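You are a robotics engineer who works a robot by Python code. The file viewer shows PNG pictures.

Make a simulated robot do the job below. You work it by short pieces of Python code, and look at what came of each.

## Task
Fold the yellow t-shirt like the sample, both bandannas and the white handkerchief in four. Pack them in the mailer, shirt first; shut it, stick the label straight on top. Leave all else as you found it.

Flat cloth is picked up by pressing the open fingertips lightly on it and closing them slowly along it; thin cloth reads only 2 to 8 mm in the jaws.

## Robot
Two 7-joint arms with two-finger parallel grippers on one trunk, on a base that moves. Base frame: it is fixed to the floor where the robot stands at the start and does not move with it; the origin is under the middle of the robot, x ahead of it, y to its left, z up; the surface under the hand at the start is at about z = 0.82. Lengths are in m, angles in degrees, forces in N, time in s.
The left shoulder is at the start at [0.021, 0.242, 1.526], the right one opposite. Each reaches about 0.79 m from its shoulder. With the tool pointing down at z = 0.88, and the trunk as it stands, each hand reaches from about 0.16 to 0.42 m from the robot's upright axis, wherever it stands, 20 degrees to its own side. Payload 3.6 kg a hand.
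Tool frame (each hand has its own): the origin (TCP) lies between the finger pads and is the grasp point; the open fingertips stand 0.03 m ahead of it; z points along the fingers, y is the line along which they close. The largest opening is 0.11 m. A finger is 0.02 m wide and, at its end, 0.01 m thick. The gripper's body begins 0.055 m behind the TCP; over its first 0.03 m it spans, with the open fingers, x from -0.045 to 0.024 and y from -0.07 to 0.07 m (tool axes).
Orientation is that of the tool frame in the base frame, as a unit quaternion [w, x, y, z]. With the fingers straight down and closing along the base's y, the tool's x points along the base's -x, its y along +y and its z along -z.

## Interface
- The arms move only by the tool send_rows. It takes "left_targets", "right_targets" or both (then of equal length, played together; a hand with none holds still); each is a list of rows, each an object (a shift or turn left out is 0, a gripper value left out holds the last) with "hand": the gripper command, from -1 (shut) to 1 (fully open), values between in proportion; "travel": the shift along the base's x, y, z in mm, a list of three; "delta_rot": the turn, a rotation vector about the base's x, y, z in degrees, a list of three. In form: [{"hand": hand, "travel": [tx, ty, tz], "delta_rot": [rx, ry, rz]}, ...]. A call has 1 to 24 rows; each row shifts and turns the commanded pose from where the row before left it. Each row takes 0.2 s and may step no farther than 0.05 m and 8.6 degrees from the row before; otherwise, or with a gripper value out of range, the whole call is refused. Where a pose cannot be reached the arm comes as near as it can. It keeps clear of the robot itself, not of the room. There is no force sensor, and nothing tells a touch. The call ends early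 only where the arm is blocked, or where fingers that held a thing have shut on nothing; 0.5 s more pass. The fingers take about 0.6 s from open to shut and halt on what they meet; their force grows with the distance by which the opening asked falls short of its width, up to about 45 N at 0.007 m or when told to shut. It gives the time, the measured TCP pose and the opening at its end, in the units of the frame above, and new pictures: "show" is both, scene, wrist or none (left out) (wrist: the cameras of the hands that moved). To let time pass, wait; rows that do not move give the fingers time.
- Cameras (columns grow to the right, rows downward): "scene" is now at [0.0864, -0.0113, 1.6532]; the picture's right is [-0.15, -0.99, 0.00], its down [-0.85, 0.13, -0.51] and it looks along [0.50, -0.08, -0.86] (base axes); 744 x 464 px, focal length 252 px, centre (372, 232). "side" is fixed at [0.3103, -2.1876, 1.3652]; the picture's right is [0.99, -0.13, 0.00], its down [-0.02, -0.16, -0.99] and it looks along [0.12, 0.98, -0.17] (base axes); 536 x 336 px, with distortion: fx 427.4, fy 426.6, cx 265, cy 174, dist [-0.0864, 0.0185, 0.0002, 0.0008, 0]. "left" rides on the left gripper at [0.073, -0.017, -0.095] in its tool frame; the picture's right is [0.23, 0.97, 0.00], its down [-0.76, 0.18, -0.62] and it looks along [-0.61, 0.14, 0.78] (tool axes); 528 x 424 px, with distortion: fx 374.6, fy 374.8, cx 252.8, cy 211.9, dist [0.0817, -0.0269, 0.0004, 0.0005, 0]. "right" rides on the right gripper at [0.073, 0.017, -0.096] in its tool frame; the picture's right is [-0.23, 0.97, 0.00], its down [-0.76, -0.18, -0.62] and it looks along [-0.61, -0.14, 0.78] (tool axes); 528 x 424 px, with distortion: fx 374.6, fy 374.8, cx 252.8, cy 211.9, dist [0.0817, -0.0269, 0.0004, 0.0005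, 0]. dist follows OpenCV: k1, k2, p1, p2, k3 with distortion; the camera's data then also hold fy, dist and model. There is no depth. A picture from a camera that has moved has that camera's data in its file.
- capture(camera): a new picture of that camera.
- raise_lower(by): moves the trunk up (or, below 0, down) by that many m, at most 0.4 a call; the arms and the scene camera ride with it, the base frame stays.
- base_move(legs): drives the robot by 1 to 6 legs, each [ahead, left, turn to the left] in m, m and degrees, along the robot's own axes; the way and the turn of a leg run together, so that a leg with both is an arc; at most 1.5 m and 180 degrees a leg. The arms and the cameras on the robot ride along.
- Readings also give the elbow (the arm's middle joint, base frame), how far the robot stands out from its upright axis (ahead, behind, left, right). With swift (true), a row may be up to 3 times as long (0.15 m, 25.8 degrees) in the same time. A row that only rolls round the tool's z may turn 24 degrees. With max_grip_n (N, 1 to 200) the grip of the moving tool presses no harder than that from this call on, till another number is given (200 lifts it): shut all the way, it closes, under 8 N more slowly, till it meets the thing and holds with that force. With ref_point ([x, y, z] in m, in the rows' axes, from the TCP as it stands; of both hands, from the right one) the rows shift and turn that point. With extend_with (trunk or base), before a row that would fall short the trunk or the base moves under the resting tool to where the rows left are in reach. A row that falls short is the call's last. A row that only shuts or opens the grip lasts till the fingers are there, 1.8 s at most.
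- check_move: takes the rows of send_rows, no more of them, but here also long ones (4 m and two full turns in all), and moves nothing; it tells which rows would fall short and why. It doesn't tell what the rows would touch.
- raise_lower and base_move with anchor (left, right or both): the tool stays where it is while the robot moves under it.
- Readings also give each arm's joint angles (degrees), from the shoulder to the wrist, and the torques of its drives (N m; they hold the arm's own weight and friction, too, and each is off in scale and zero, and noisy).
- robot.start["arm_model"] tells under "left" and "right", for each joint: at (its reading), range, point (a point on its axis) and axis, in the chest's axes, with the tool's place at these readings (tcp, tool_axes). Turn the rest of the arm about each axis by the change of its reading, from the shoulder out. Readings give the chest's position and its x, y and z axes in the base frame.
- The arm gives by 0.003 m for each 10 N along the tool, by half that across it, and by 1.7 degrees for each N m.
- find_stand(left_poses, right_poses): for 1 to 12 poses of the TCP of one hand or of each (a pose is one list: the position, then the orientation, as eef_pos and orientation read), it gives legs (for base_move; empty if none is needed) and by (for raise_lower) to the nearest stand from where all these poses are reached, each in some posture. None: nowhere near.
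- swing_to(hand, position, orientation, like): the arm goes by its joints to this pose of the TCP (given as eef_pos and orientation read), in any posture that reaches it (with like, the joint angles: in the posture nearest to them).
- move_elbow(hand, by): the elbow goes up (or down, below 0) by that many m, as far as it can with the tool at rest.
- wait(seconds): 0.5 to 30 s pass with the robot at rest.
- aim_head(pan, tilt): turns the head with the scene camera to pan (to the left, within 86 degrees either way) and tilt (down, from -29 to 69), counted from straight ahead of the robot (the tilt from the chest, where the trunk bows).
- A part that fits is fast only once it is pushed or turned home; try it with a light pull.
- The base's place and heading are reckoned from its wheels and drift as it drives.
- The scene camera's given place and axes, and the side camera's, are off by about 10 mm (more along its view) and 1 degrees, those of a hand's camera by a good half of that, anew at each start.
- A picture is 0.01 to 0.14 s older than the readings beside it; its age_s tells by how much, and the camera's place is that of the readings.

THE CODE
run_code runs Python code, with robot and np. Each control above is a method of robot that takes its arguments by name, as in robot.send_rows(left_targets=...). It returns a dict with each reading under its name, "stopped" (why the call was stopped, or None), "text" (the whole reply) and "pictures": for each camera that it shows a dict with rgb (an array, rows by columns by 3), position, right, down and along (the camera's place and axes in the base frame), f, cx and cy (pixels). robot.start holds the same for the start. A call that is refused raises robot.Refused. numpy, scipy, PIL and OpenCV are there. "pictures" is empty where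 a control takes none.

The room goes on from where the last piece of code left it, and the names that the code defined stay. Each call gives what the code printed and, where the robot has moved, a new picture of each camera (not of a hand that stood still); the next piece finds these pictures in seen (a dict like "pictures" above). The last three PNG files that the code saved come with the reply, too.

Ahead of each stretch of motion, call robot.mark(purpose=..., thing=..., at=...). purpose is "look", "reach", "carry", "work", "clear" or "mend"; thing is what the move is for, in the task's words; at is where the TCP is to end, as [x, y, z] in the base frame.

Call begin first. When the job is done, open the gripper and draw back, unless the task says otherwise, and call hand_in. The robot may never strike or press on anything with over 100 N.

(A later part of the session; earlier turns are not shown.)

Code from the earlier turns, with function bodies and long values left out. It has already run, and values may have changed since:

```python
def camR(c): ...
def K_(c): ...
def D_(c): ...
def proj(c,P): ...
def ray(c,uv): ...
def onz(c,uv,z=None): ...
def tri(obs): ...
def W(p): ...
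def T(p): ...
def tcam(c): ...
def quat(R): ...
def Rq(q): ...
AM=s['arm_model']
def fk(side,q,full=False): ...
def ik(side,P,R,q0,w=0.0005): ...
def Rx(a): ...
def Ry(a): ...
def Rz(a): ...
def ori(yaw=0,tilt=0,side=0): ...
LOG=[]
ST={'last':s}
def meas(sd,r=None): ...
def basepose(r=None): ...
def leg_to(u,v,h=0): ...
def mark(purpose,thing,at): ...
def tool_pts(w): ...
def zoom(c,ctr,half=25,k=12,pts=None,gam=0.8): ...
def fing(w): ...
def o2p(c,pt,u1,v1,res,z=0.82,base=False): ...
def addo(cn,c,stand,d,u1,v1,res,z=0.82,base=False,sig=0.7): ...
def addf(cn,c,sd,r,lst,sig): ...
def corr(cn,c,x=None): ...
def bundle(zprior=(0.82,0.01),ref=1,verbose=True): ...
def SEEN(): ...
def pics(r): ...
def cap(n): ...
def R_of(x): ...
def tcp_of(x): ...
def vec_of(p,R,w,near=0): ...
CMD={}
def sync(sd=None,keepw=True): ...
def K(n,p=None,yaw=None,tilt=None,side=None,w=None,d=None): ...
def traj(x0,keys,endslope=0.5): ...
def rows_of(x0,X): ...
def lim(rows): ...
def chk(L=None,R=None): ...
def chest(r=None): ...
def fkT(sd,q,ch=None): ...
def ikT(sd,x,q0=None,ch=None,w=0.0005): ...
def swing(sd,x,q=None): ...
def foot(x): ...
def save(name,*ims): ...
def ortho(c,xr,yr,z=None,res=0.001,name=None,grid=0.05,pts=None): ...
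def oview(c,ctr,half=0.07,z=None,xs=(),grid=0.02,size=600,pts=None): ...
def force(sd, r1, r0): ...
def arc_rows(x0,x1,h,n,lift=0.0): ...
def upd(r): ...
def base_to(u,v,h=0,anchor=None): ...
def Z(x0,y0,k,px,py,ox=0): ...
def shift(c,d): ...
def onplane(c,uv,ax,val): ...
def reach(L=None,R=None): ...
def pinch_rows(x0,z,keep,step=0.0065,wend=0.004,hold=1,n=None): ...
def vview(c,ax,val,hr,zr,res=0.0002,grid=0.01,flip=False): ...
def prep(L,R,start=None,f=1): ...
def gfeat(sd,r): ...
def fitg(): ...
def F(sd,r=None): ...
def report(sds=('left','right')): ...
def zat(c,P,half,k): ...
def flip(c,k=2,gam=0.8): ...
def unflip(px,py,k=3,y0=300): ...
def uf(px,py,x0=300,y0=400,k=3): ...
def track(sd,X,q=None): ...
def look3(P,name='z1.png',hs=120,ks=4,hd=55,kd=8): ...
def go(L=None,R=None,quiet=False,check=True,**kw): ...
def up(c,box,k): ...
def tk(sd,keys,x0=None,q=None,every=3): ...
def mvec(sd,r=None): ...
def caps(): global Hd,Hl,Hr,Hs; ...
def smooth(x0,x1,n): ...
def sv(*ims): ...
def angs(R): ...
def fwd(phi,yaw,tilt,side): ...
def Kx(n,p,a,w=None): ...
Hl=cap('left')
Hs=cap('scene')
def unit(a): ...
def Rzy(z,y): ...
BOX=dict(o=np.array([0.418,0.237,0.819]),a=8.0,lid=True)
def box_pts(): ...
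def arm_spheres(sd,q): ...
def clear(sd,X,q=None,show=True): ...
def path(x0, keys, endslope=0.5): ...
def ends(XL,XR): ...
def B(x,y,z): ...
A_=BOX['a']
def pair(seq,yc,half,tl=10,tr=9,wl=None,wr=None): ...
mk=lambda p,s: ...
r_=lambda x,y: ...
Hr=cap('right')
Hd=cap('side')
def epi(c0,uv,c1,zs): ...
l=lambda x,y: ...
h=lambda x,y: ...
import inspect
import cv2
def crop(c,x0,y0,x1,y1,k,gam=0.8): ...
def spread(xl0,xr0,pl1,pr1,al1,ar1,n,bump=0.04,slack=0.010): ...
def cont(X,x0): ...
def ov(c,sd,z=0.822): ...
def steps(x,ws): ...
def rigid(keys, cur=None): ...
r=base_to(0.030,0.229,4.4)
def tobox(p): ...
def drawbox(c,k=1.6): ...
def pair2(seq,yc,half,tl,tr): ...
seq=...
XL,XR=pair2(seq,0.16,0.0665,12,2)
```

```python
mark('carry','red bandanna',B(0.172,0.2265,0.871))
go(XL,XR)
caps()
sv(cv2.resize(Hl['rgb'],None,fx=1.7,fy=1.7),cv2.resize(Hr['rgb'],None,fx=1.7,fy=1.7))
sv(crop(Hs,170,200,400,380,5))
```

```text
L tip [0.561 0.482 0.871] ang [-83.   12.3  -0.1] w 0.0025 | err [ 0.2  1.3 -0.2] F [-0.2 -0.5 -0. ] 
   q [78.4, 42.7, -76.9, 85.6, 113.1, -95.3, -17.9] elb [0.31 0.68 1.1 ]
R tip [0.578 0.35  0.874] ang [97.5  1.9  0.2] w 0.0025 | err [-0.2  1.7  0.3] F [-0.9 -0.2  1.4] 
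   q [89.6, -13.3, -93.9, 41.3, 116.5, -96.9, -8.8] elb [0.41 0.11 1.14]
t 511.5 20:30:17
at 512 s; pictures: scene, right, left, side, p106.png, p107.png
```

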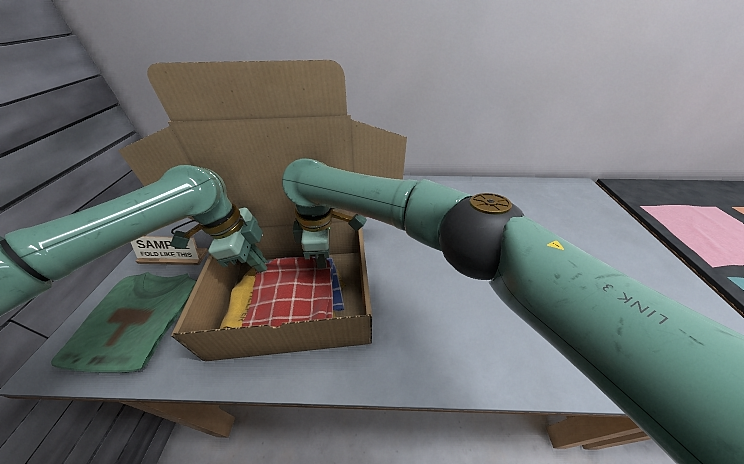

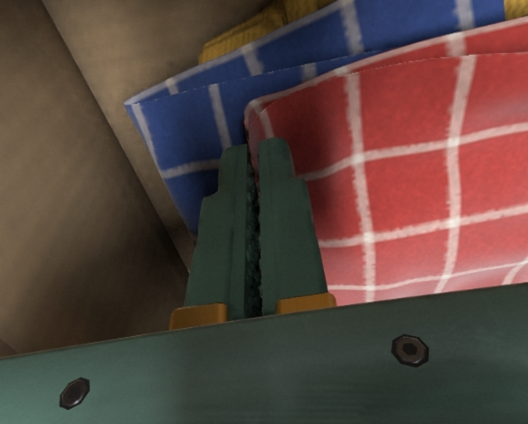

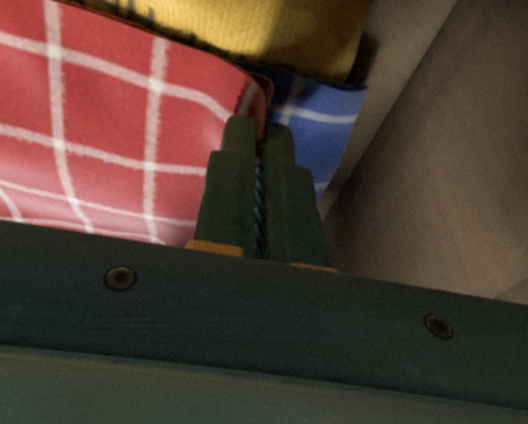

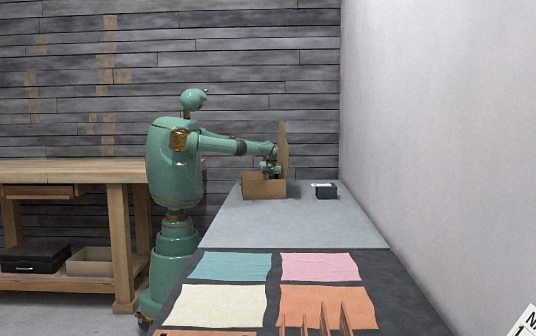

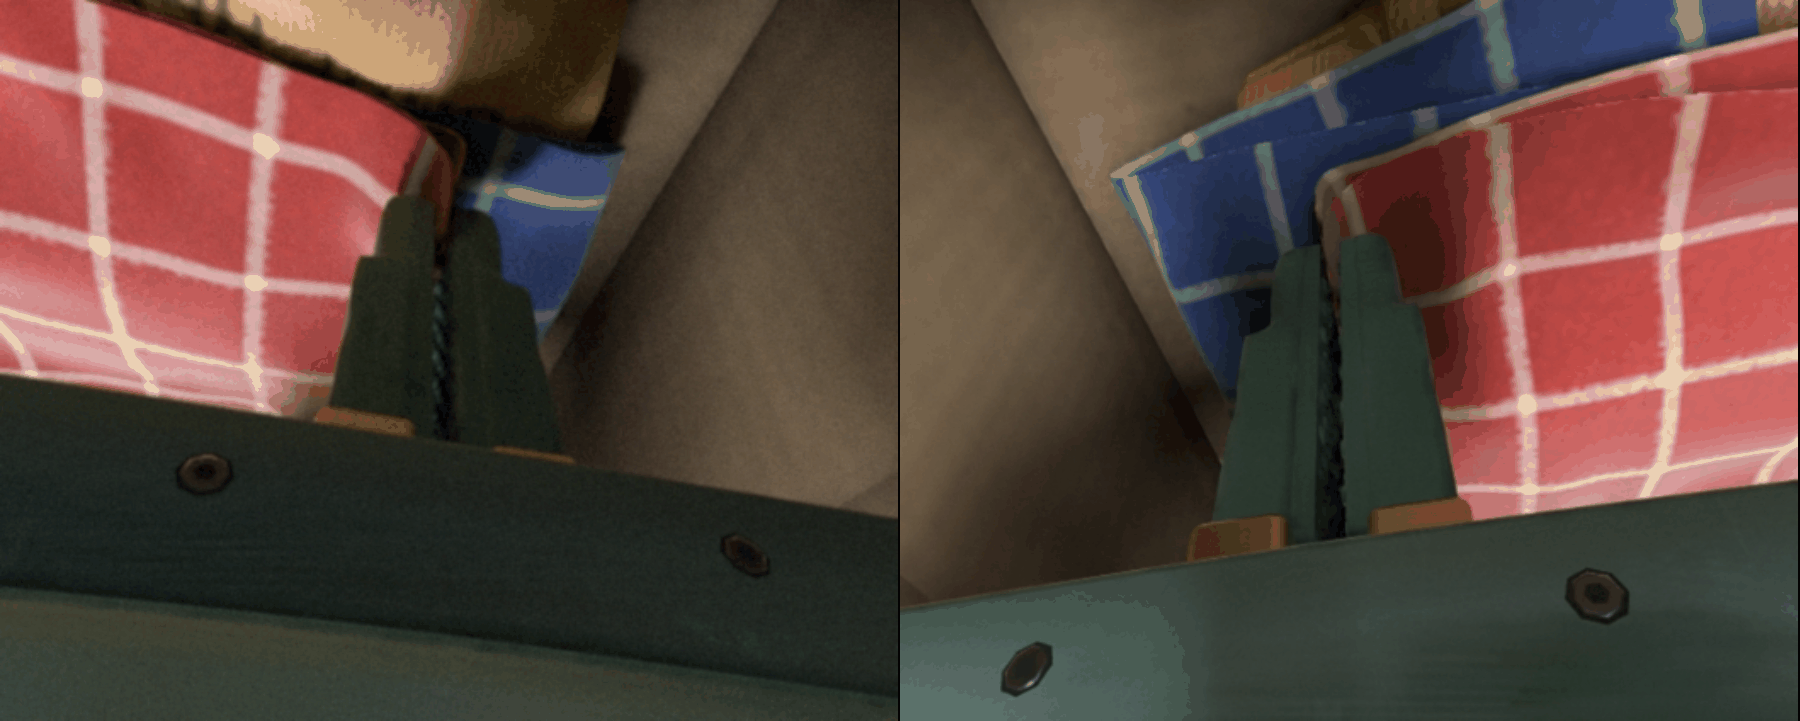

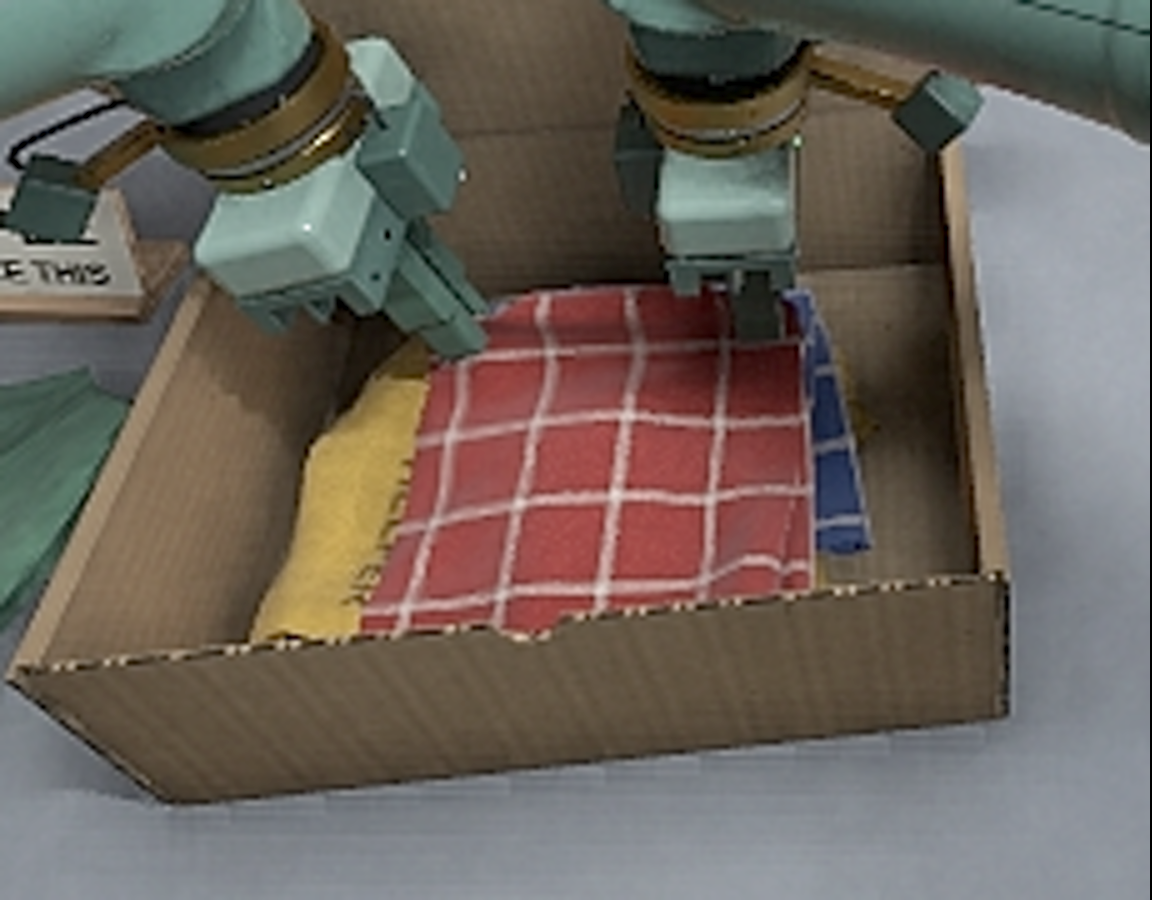

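```python
print([l for l in ST['last']['text'].split('\n') if l.startswith('stands out')])
kl=[K(2,p=B(0.180,0.2265,0.875),w=0.016),K(2,p=B(0.188,0.2265,0.893)),K(3,p=B(0.165,0.232,0.965)),K(4,p=B(0.09,0.275,1.06),yaw=-75,tilt=20,w=0.035)]
kr=[K(2,p=B(0.180,0.0935,0.878),w=0.016),K(2,p=B(0.188,0.0935,0.896)),K(3,p=B(0.165,0.08,0.97),tilt=6),K(5,p=B(0.09,-0.12,1.06),yaw=85,tilt=20,w=0.035)]
XL=traj(CMD['left'],kl); XR=traj(CMD['right'],kr)
o=clear('left',XL); o=clear('right',XR); print(reach(XL,XR))
```

```text
['stands out: [0.61, 0.31, 0.5, 0.31]']
left clear {'fore': (np.float64(0.012), 3), 'wrist': (np.float64(0.012), 3), 'flange': (np.float64(0.015), 3), 'body': (0.0, 3), 'cam': (0.031, 0), 'finger': (0.043, 3)} q_end [  98.   65.  -74.  110.  140. -107.    2.] maxerr [0. 0.]
right clear {'fore': (np.float64(0.012), 3), 'wrist': (np.float64(0.012), 3), 'flange': (np.float64(0.015), 3), 'body': (0.001, 3), 'cam': (0.049, 3), 'finger': (0.043, 3)} q_end [104.  46. -82. 107. 134. -98.  11.] maxerr [0. 0.]
stretched 12 -> 15
every row is in reach
at 512 s; pictures: scene, side
```

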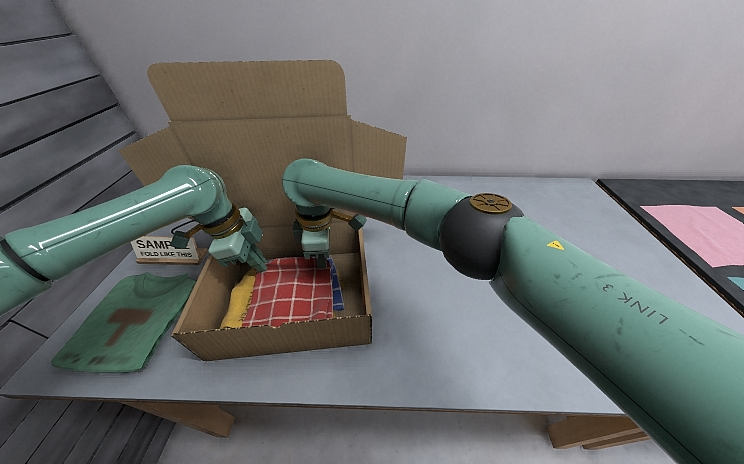

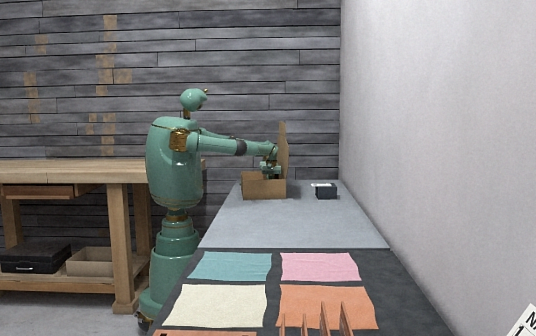

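```python
kl=[K(2,p=B(0.180,0.2265,0.875),w=0.016,side=2),K(2,p=B(0.190,0.2265,0.893),side=5),K(3,p=B(0.17,0.232,0.965),side=5),K(5,p=B(0.09,0.275,1.06),yaw=-75,tilt=20,side=0,w=0.035)]
kr=[K(2,p=B(0.180,0.0935,0.878),w=0.016,side=-2),K(2,p=B(0.190,0.0935,0.896),side=-5),K(3,p=B(0.17,0.075,0.97),tilt=6,side=-5),K(6,p=B(0.09,-0.12,1.06),yaw=85,tilt=20,side=0,w=0.035)]
XL=traj(CMD['left'],kl); XR=traj(CMD['right'],kr)
o=clear('left',XL); o=clear('right',XR)
mark('clear','red bandanna',B(0.09,0.275,1.06))
go(XL,XR)
caps()
sv(cv2.resize(Hl['rgb'],None,fx=1.7,fy=1.7),cv2.resize(Hr['rgb'],None,fx=1.7,fy=1.7))
sv(crop(Hs,170,200,400,380,5))
```

```text
left clear {'fore': (np.float64(0.028), 1), 'wrist': (np.float64(0.027), 3), 'flange': (np.float64(0.027), 3), 'body': (0.007, 3), 'cam': (0.03, 0), 'finger': (0.045, 3)} q_end [  98.   65.  -73.  110.  140. -107.    2.] maxerr [0. 0.]
right clear {'fore': (np.float64(0.028), 1), 'wrist': (np.float64(0.027), 3), 'flange': (np.float64(0.027), 3), 'body': (0.007, 3), 'cam': (0.05, 0), 'finger': (0.045, 3)} q_end [106.  46. -84. 107. 134. -96.  10.] maxerr [0. 0.]
L tip [0.473 0.519 1.061] ang [-75.2  19.9  -0.1] w 0.0346 | err [-0.2  1.   1. ] F [-0.4 -0.3  1.5] 
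   q [97.2, 64.6, -72.5, 109.6, 140.5, -107.8, 2.1] elb [0.23 0.75 1.19]
R tip [0.524 0.128 1.06 ] ang [84.9 20.   0.1] w 0.0356 | err [0.1 1.5 0.2] F [0.1 0.3 0.2] 
   q [105.2, 45.5, -83.2, 106.4, 133.9, -96.9, 10.7] elb [ 0.38 -0.19  1.22]
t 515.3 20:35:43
at 515 s; pictures: scene, right, left, side, p108.png, p109.png
```

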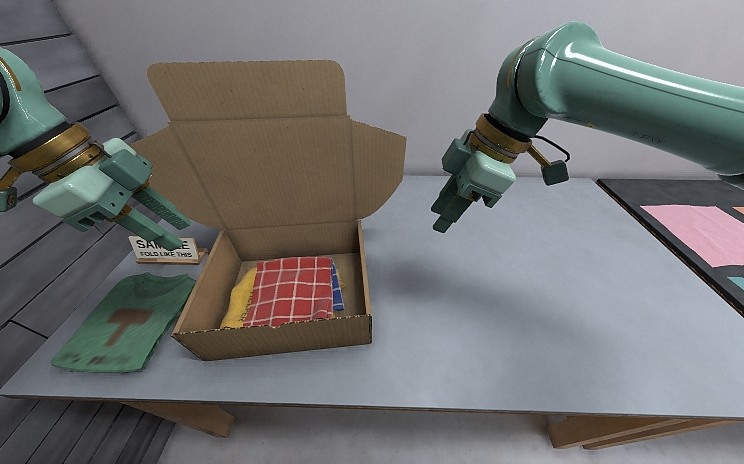

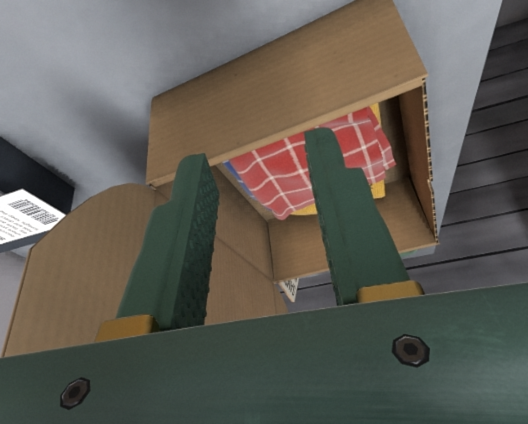

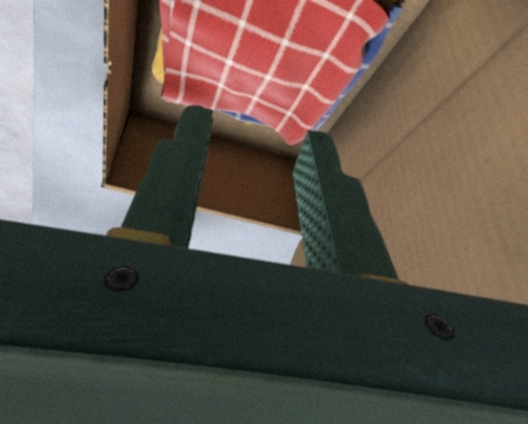

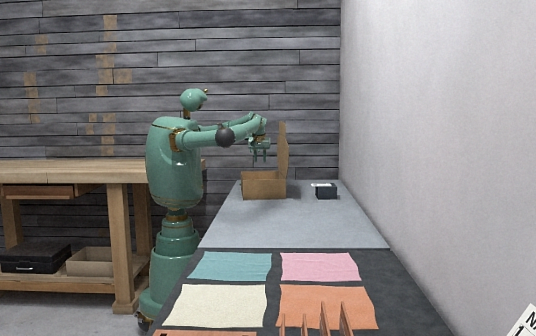

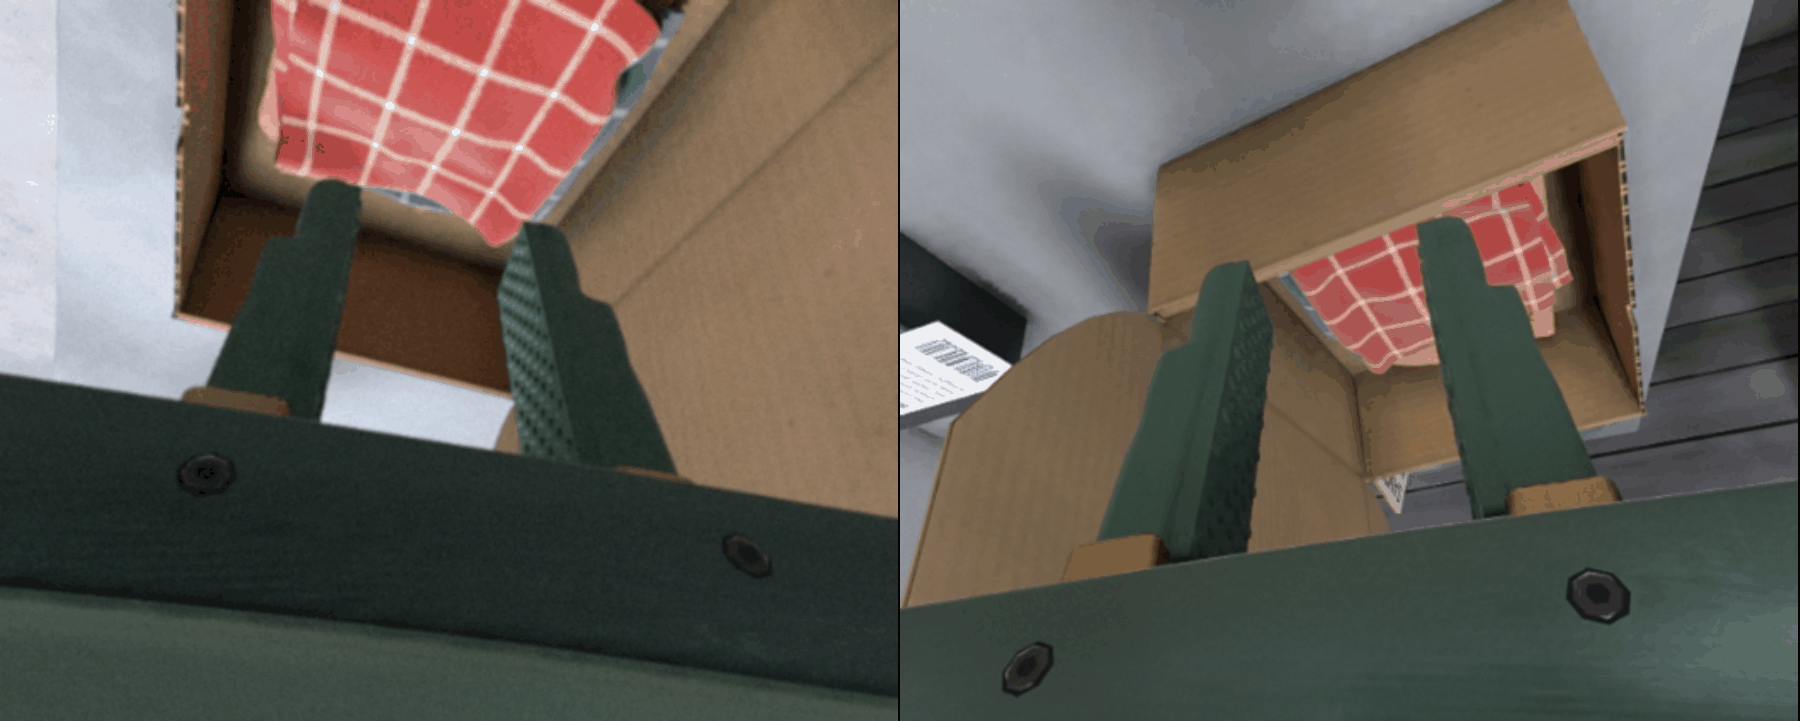

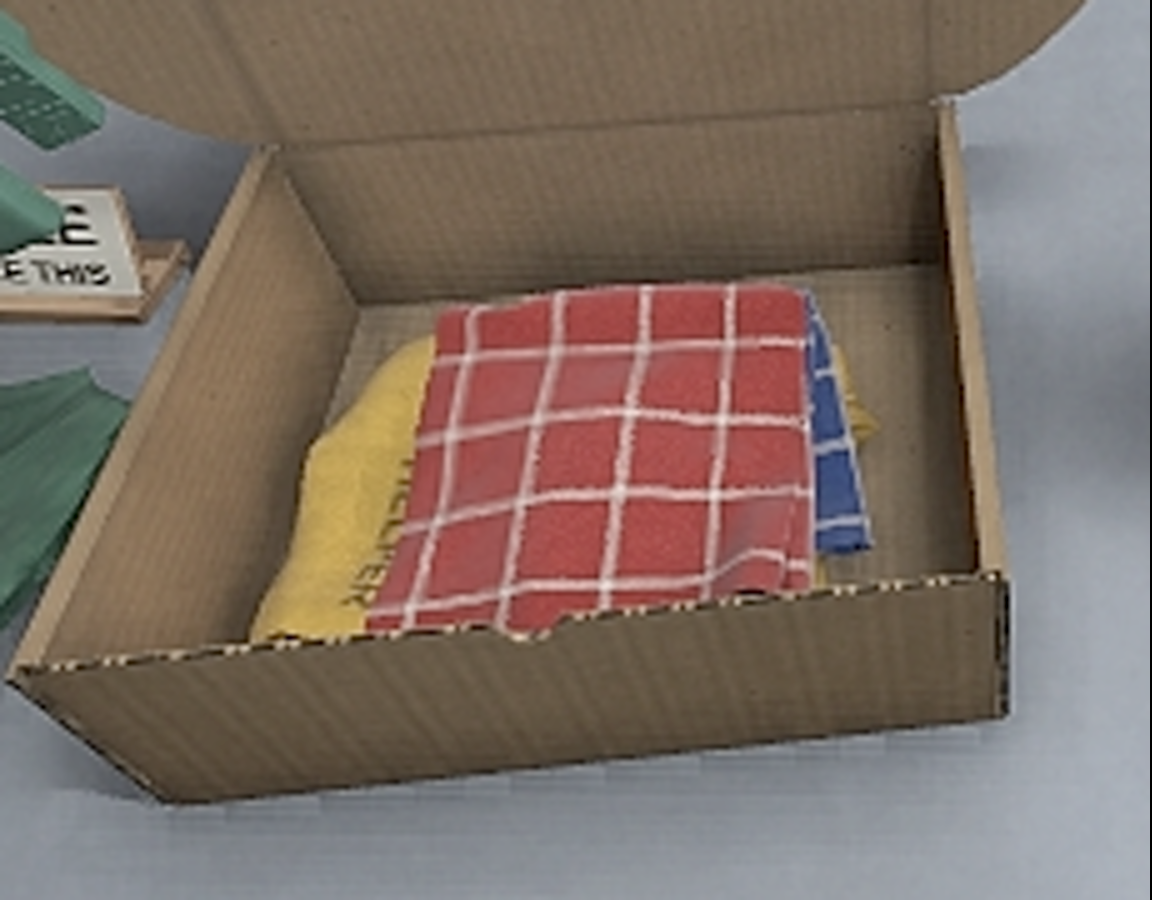

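```python
H1=Hs; Hr1=Hr; Hl1=Hl
sv(crop(Hs,110,50,420,240,6,gam=0.7))
sv(crop(Hd,235,112,345,208,10,gam=0.7))
```

```text
at 515 s; pictures: p110.png, p111.png
```

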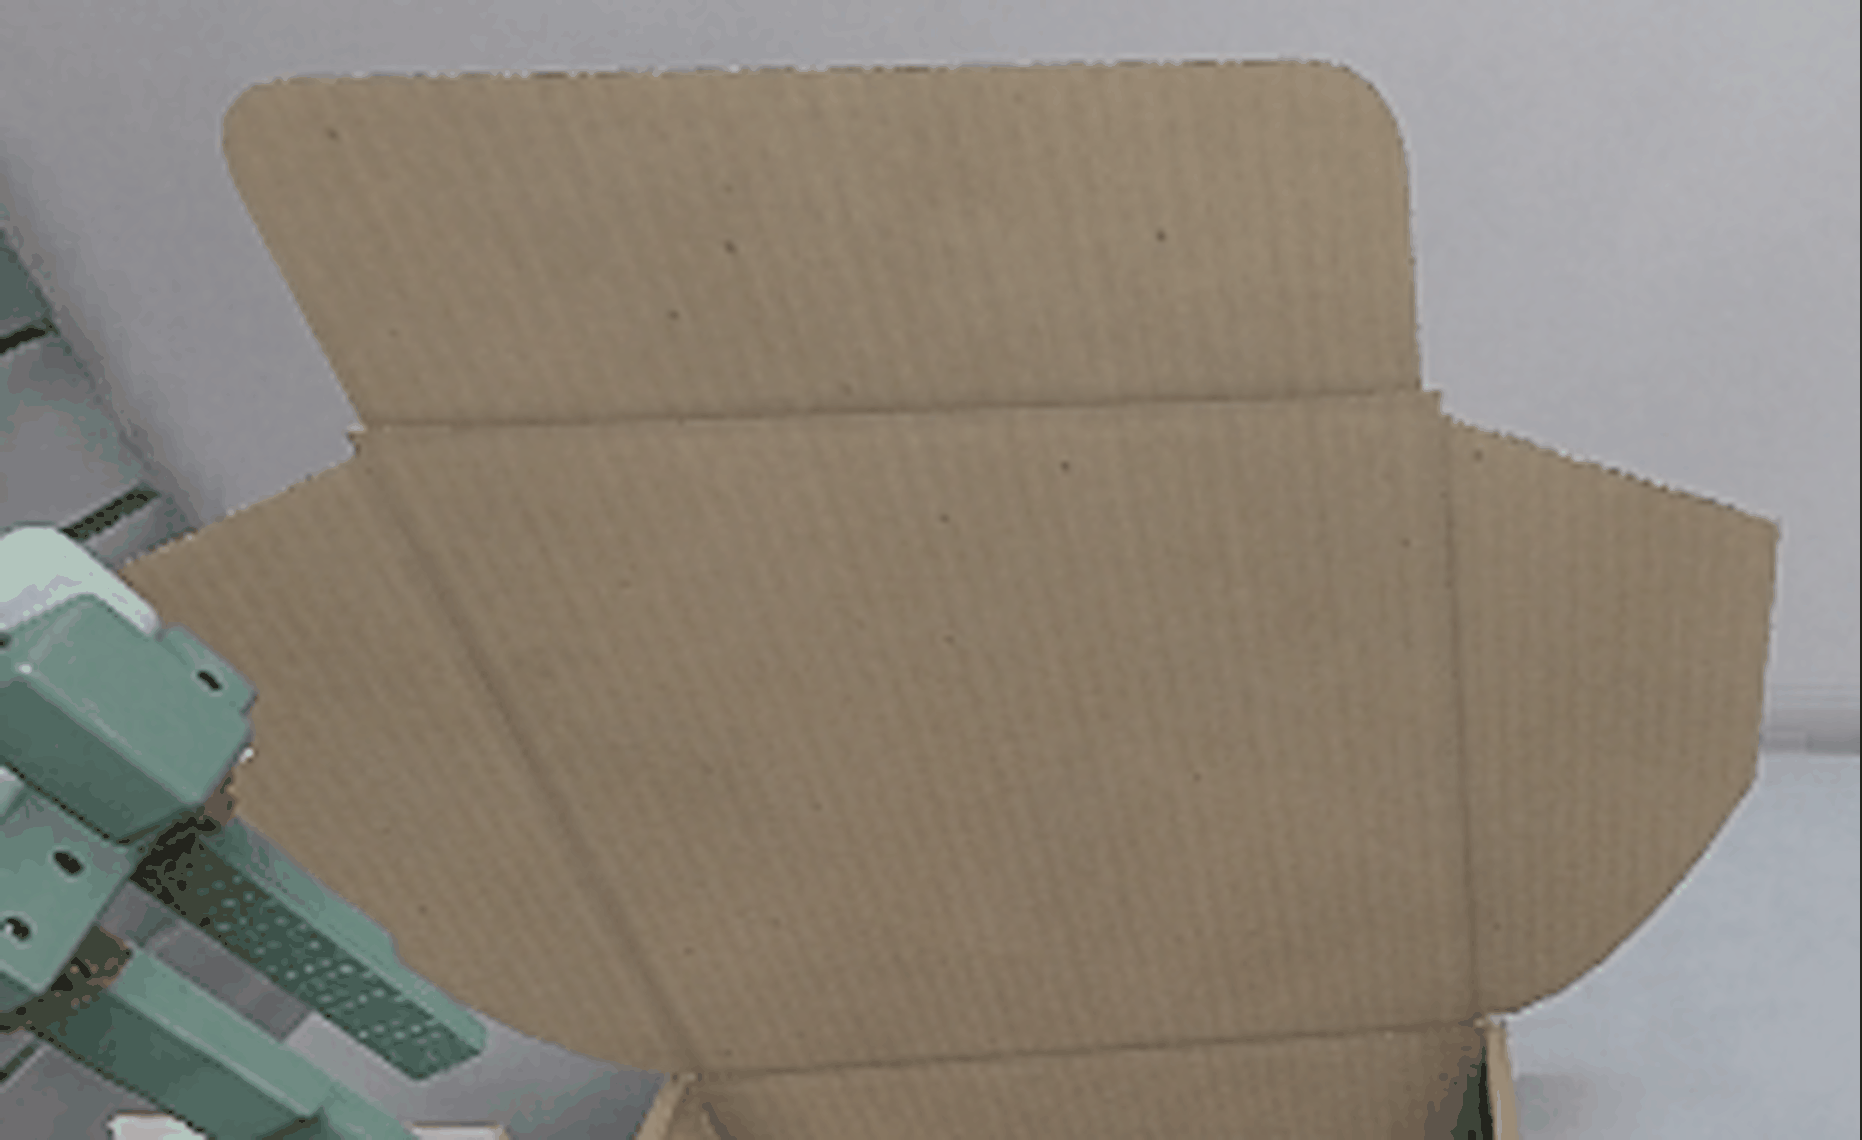

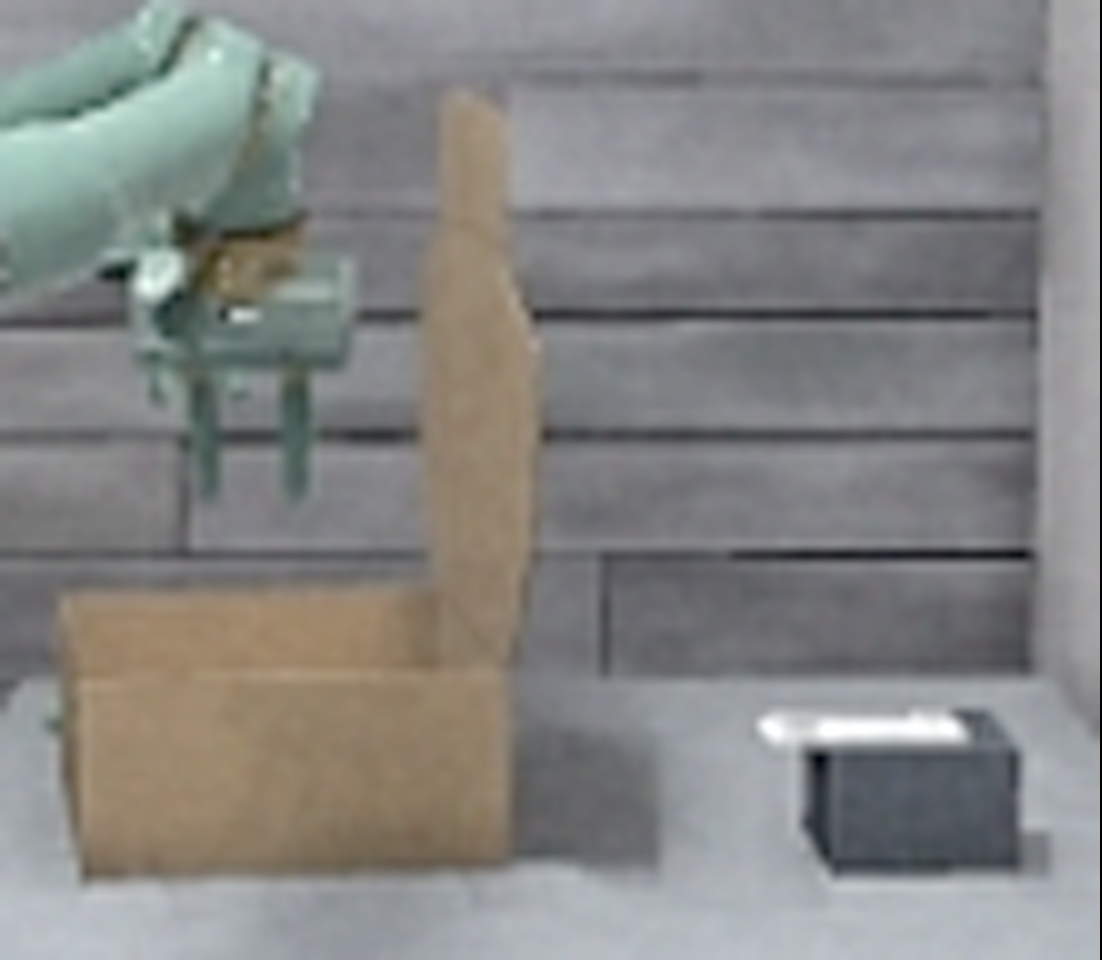

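```python
def onx(c,uv,x0=0.247,lean=0.0):
    a=np.radians(BOX['a']); nrm=np.array([np.cos(a),np.sin(a),-np.tan(np.radians(lean))]); p0=np.array(B(x0,0,0.93))
    d=ray(c,uv)[0]; t=((p0-c['position'])@nrm)/(d@nrm); return c['position']+t*d
P1={'hingeR':(1478,1022),'hingeL':(700,1078),'foldR':(1439,392),'foldL':(348,434),'tuckrootR':(1421,390),'tuckrootL':(364,428),'dustrootR':(1443,415),'dustrootL':(357,457),'dusttopR':(1779,521),'dustlowR':(1758,775),'c1':(1690,880),'c2':(1600,968),'tucktopR':(1300,59),'tucktopL':(300,76),'spot1':(1161,236),'spot2':(730,246),'spot3':(1065,466),'spot4':(944,518),'spot5':(1478,455),'spot6':(332,133)}
P1={k:(110+(v[0]+.5)/6-.5,50+(v[1]+.5)/6-.5) for k,v in P1.items()}
for k_,uv in P1.items(): print(k_,np.round(tobox(onx(H1,uv,0.247,0)),3),np.round(tobox(onx(H1,uv,0.247,2)),3))
for p in [B(0.247,0.012,0.93),B(0.247,0.012,1.175),B(0.247,0.308,1.175),B(0.247,0.02,1.257),B(0.247,-0.085,1.13),B(0,0,0.93),B(0,0,0.82),B(0.248,0,0.82)]:
    print(np.round((proj(Hd,np.array(p))[0]-np.array([235,112])+.5)*10))
```

```text
hingeR [0.247 0.008 0.933] [0.247 0.008 0.933]
hingeL [0.247 0.305 0.932] [0.247 0.305 0.932]
foldR [0.247 0.01  1.174] [0.255 0.01  1.171]
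foldL [0.247 0.305 1.172] [0.255 0.31  1.169]
tuckrootR [0.247 0.015 1.174] [0.255 0.015 1.171]
tuckrootL [0.247 0.3   1.174] [0.255 0.305 1.171]
dustrootR [0.247 0.009 1.167] [0.255 0.009 1.164]
dustrootL [0.247 0.306 1.166] [0.255 0.311 1.163]
dusttopR [ 0.247 -0.093  1.132] [ 0.254 -0.095  1.129]
dustlowR [ 0.247 -0.095  1.04 ] [ 0.251 -0.096  1.038]
c1 [ 0.247 -0.073  0.996] [ 0.249 -0.074  0.995]
c2 [ 0.247 -0.04   0.957] [ 0.248 -0.04   0.956]
tucktopR [0.247 0.04  1.254] [0.258 0.04  1.252]
tucktopL [0.247 0.273 1.253] [0.258 0.279 1.251]
spot1 [0.247 0.081 1.215] [0.257 0.082 1.213]
spot2 [0.247 0.189 1.215] [0.257 0.193 1.213]
spot3 [0.247 0.118 1.157] [0.255 0.12  1.154]
spot4 [0.247 0.156 1.143] [0.254 0.158 1.14 ]
spot5 [ 0.247 -0.001  1.155] [ 0.255 -0.001  1.152]
spot6 [0.247 0.272 1.242] [0.258 0.278 1.24 ]
[515. 674.]
[513. 245.]
[450. 208.]
[511.  98.]
[538. 342.]
[ 82. 689.]
[ 86. 880.]
[520. 867.]
at 515 s; pictures: none, as the robot has not moved
```

```python
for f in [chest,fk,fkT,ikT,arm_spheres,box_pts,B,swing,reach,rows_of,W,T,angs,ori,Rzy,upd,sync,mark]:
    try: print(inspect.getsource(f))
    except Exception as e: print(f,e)
print(chest(ST['last']))
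print(ST['last']['text'])
```

```text
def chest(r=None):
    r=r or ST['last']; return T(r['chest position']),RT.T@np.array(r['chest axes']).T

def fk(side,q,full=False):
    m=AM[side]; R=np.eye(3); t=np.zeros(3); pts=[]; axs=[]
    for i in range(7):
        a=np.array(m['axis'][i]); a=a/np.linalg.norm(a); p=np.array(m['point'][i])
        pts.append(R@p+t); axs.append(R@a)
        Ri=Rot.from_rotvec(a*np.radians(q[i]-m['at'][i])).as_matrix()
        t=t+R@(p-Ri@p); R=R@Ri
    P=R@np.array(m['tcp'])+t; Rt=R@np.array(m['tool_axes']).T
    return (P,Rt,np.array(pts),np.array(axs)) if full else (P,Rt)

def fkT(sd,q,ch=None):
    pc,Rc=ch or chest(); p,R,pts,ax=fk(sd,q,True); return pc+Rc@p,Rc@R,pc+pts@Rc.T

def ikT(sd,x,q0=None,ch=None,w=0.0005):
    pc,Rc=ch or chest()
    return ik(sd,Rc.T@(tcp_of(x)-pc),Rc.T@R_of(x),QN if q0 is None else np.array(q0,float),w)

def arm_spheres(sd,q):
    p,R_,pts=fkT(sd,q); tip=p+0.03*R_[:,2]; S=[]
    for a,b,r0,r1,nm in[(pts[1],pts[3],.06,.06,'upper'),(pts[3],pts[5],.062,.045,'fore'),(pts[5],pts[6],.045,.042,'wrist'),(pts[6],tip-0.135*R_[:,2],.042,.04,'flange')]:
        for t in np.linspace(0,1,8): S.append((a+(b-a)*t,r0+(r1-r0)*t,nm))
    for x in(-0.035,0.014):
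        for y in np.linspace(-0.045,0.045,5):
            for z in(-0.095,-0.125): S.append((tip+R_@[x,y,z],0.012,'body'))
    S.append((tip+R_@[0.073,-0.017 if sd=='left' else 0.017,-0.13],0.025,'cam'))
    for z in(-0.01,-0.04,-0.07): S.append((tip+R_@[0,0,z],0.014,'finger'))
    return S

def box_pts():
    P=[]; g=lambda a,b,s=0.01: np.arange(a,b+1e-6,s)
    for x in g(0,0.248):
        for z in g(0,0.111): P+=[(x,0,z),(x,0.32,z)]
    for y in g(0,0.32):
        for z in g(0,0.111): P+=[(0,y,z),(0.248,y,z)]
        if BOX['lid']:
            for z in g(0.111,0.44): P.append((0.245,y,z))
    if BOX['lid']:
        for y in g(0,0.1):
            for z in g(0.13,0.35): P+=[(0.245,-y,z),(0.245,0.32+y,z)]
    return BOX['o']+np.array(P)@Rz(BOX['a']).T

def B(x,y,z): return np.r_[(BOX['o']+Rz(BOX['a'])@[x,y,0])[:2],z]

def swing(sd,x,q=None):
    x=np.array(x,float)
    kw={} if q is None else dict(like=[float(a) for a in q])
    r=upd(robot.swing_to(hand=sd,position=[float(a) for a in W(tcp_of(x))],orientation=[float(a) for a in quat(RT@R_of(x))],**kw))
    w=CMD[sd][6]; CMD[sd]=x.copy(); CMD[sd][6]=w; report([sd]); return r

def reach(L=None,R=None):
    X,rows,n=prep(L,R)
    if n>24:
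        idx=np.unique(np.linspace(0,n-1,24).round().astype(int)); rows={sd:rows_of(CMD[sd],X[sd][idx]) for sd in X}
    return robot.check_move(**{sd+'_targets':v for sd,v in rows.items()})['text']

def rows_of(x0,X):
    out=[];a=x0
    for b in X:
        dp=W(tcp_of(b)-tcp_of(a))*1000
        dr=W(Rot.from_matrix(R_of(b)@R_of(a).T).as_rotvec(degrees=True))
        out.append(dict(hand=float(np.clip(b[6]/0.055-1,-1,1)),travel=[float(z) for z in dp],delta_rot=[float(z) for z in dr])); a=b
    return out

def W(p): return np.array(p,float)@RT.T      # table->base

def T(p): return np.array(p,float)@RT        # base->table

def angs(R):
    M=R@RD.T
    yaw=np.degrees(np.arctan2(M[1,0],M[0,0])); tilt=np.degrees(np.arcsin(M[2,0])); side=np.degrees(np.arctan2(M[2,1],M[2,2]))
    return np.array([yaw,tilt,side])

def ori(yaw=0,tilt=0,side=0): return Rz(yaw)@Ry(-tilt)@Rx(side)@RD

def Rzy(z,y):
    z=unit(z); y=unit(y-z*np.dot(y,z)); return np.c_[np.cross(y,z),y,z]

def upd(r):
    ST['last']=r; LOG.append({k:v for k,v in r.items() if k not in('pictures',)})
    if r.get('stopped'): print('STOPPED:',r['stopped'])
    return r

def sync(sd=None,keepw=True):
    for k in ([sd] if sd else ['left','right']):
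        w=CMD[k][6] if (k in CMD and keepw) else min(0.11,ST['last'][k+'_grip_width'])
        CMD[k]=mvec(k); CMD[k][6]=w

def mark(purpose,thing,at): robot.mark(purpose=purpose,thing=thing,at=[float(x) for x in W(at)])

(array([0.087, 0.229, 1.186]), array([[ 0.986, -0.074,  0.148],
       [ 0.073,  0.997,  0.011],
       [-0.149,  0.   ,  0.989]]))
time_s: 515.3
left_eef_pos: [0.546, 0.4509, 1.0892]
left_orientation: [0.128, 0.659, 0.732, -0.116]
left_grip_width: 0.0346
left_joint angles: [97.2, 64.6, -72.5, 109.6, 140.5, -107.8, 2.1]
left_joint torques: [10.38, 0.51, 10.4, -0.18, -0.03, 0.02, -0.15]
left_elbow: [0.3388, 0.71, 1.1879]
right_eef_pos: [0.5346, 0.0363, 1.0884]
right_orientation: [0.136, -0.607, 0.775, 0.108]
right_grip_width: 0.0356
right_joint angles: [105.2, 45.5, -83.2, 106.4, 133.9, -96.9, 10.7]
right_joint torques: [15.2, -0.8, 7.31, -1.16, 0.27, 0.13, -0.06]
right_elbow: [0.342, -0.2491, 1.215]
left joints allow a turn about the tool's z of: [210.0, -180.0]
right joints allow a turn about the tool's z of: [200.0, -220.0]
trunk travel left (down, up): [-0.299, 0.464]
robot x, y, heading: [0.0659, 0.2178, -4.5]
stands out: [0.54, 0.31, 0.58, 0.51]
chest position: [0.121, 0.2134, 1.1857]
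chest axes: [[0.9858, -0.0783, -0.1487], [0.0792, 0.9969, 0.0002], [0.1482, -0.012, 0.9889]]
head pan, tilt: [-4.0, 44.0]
at 515 s; pictures: none, as the robot has not moved
```

```python
seen_={}
for r in LOG+[robot.start]:
    try:
        b=r['robot x, y, heading']; c=np.array(r['chest position']); ax=np.array(r['chest axes']); h=np.radians(b[2])
        fw=(c[:2]-np.array(b[:2]))@[np.cos(h),np.sin(h)]
        seen_[round(c[2],2)]=(round(c[2],3),round(fw,3),round(np.degrees(np.arcsin(-ax[0][2])),1))
    except Exception as e: pass
print(sorted(seen_.values()))
print([ (round(r['time_s']),np.round(T([*r['robot x, y, heading'][:2],0])[:2],3),round(r['robot x, y, heading'][2]+8.8,1)) for i,r in enumerate(LOG) if i==0 or np.abs(np.array(r['robot x, y, heading'])-LOG[i-1]['robot x, y, heading']).max()>0.01])
print(AM['right']['point'],AM['right']['at'])
```

```text
[(np.float64(1.186), np.float64(0.055), np.float64(8.6)), (np.float64(1.215), np.float64(0.041), np.float64(7.1)), (np.float64(1.215), np.float64(0.041), np.float64(7.1)), (np.float64(1.365), np.float64(0.01), np.float64(2.1)), (np.float64(1.366), np.float64(0.016), np.float64(2.0)), (np.float64(1.526), np.float64(0.0), np.float64(0.2))]
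[(35, array([ 0.082, -0.308]), 0.1), (56, array([ 0.076, -0.193]), 0.0), (98, array([ 0.091, -0.002]), -0.2), (384, array([0.028, 0.229]), 4.4), (399, array([ 0.1  , -0.121]), 0.3), (469, array([ 0.1  , -0.121]), 0.4), (471, array([ 0.1  , -0.121]), 0.3), (506, array([0.032, 0.226]), 4.3)]
[[0.0196, -0.1738, 0.0002], [0.0196, -0.2419, 0.0002], [0.0692, -0.3003, -0.0535], [0.202, -0.4143, -0.1874], [0.2714, -0.3637, -0.2316], [0.3866, -0.2167, -0.2904], [0.3871, -0.2168, -0.3454]] [42.72, 38.6, -76.8, 89.07, 77.8, -85.92, 76.78]
at 515 s; pictures: none, as the robot has not moved
```

```python
for r in LOG:
    if r.get('stopped'): print(round(r['time_s']),r['stopped']); 
for r in LOG:
    if 383<r['time_s']<385: print(r['text'][:600]); break
sv(crop(Hd,60,230,260,336,8,gam=0.6))
```

```text
384 stopped in leg 1: the robot was blocked (the scanner: something stands in the base's way); the commanded pose is now the measured one
time_s: 384.3
left_eef_pos: [0.4789, 0.2333, 1.1277]
left_orientation: [0.089, 0.723, 0.678, -0.095]
left_grip_width: 0.0032
left_joint angles: [114.5, 29.5, -84.5, 109.9, 140.2, -99.4, 23.2]
left_joint torques: [12.86, 1.1, 10.57, -1.78, -0.1, -0.07, -0.15]
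left_elbow: [0.436, 0.5648, 1.2651]
right_eef_pos: [0.469, 0.0858, 1.1292]
right_orientation: [0.108, -0.674, 0.724, 0.102]
right_grip_width: 0.0025
right_joint angles: [110.9, 41.3, -80.2, 114.8, 142.8, -103.3, 18.7]
right_joint torques: [14.03, -0.31, 6.99, -1.81, 0.12, 0.21, -0.01]
right_elbow: [0.3521, -0.2271, 1.243]
trunk travel left
at 515 s; pictures: p112.png
```

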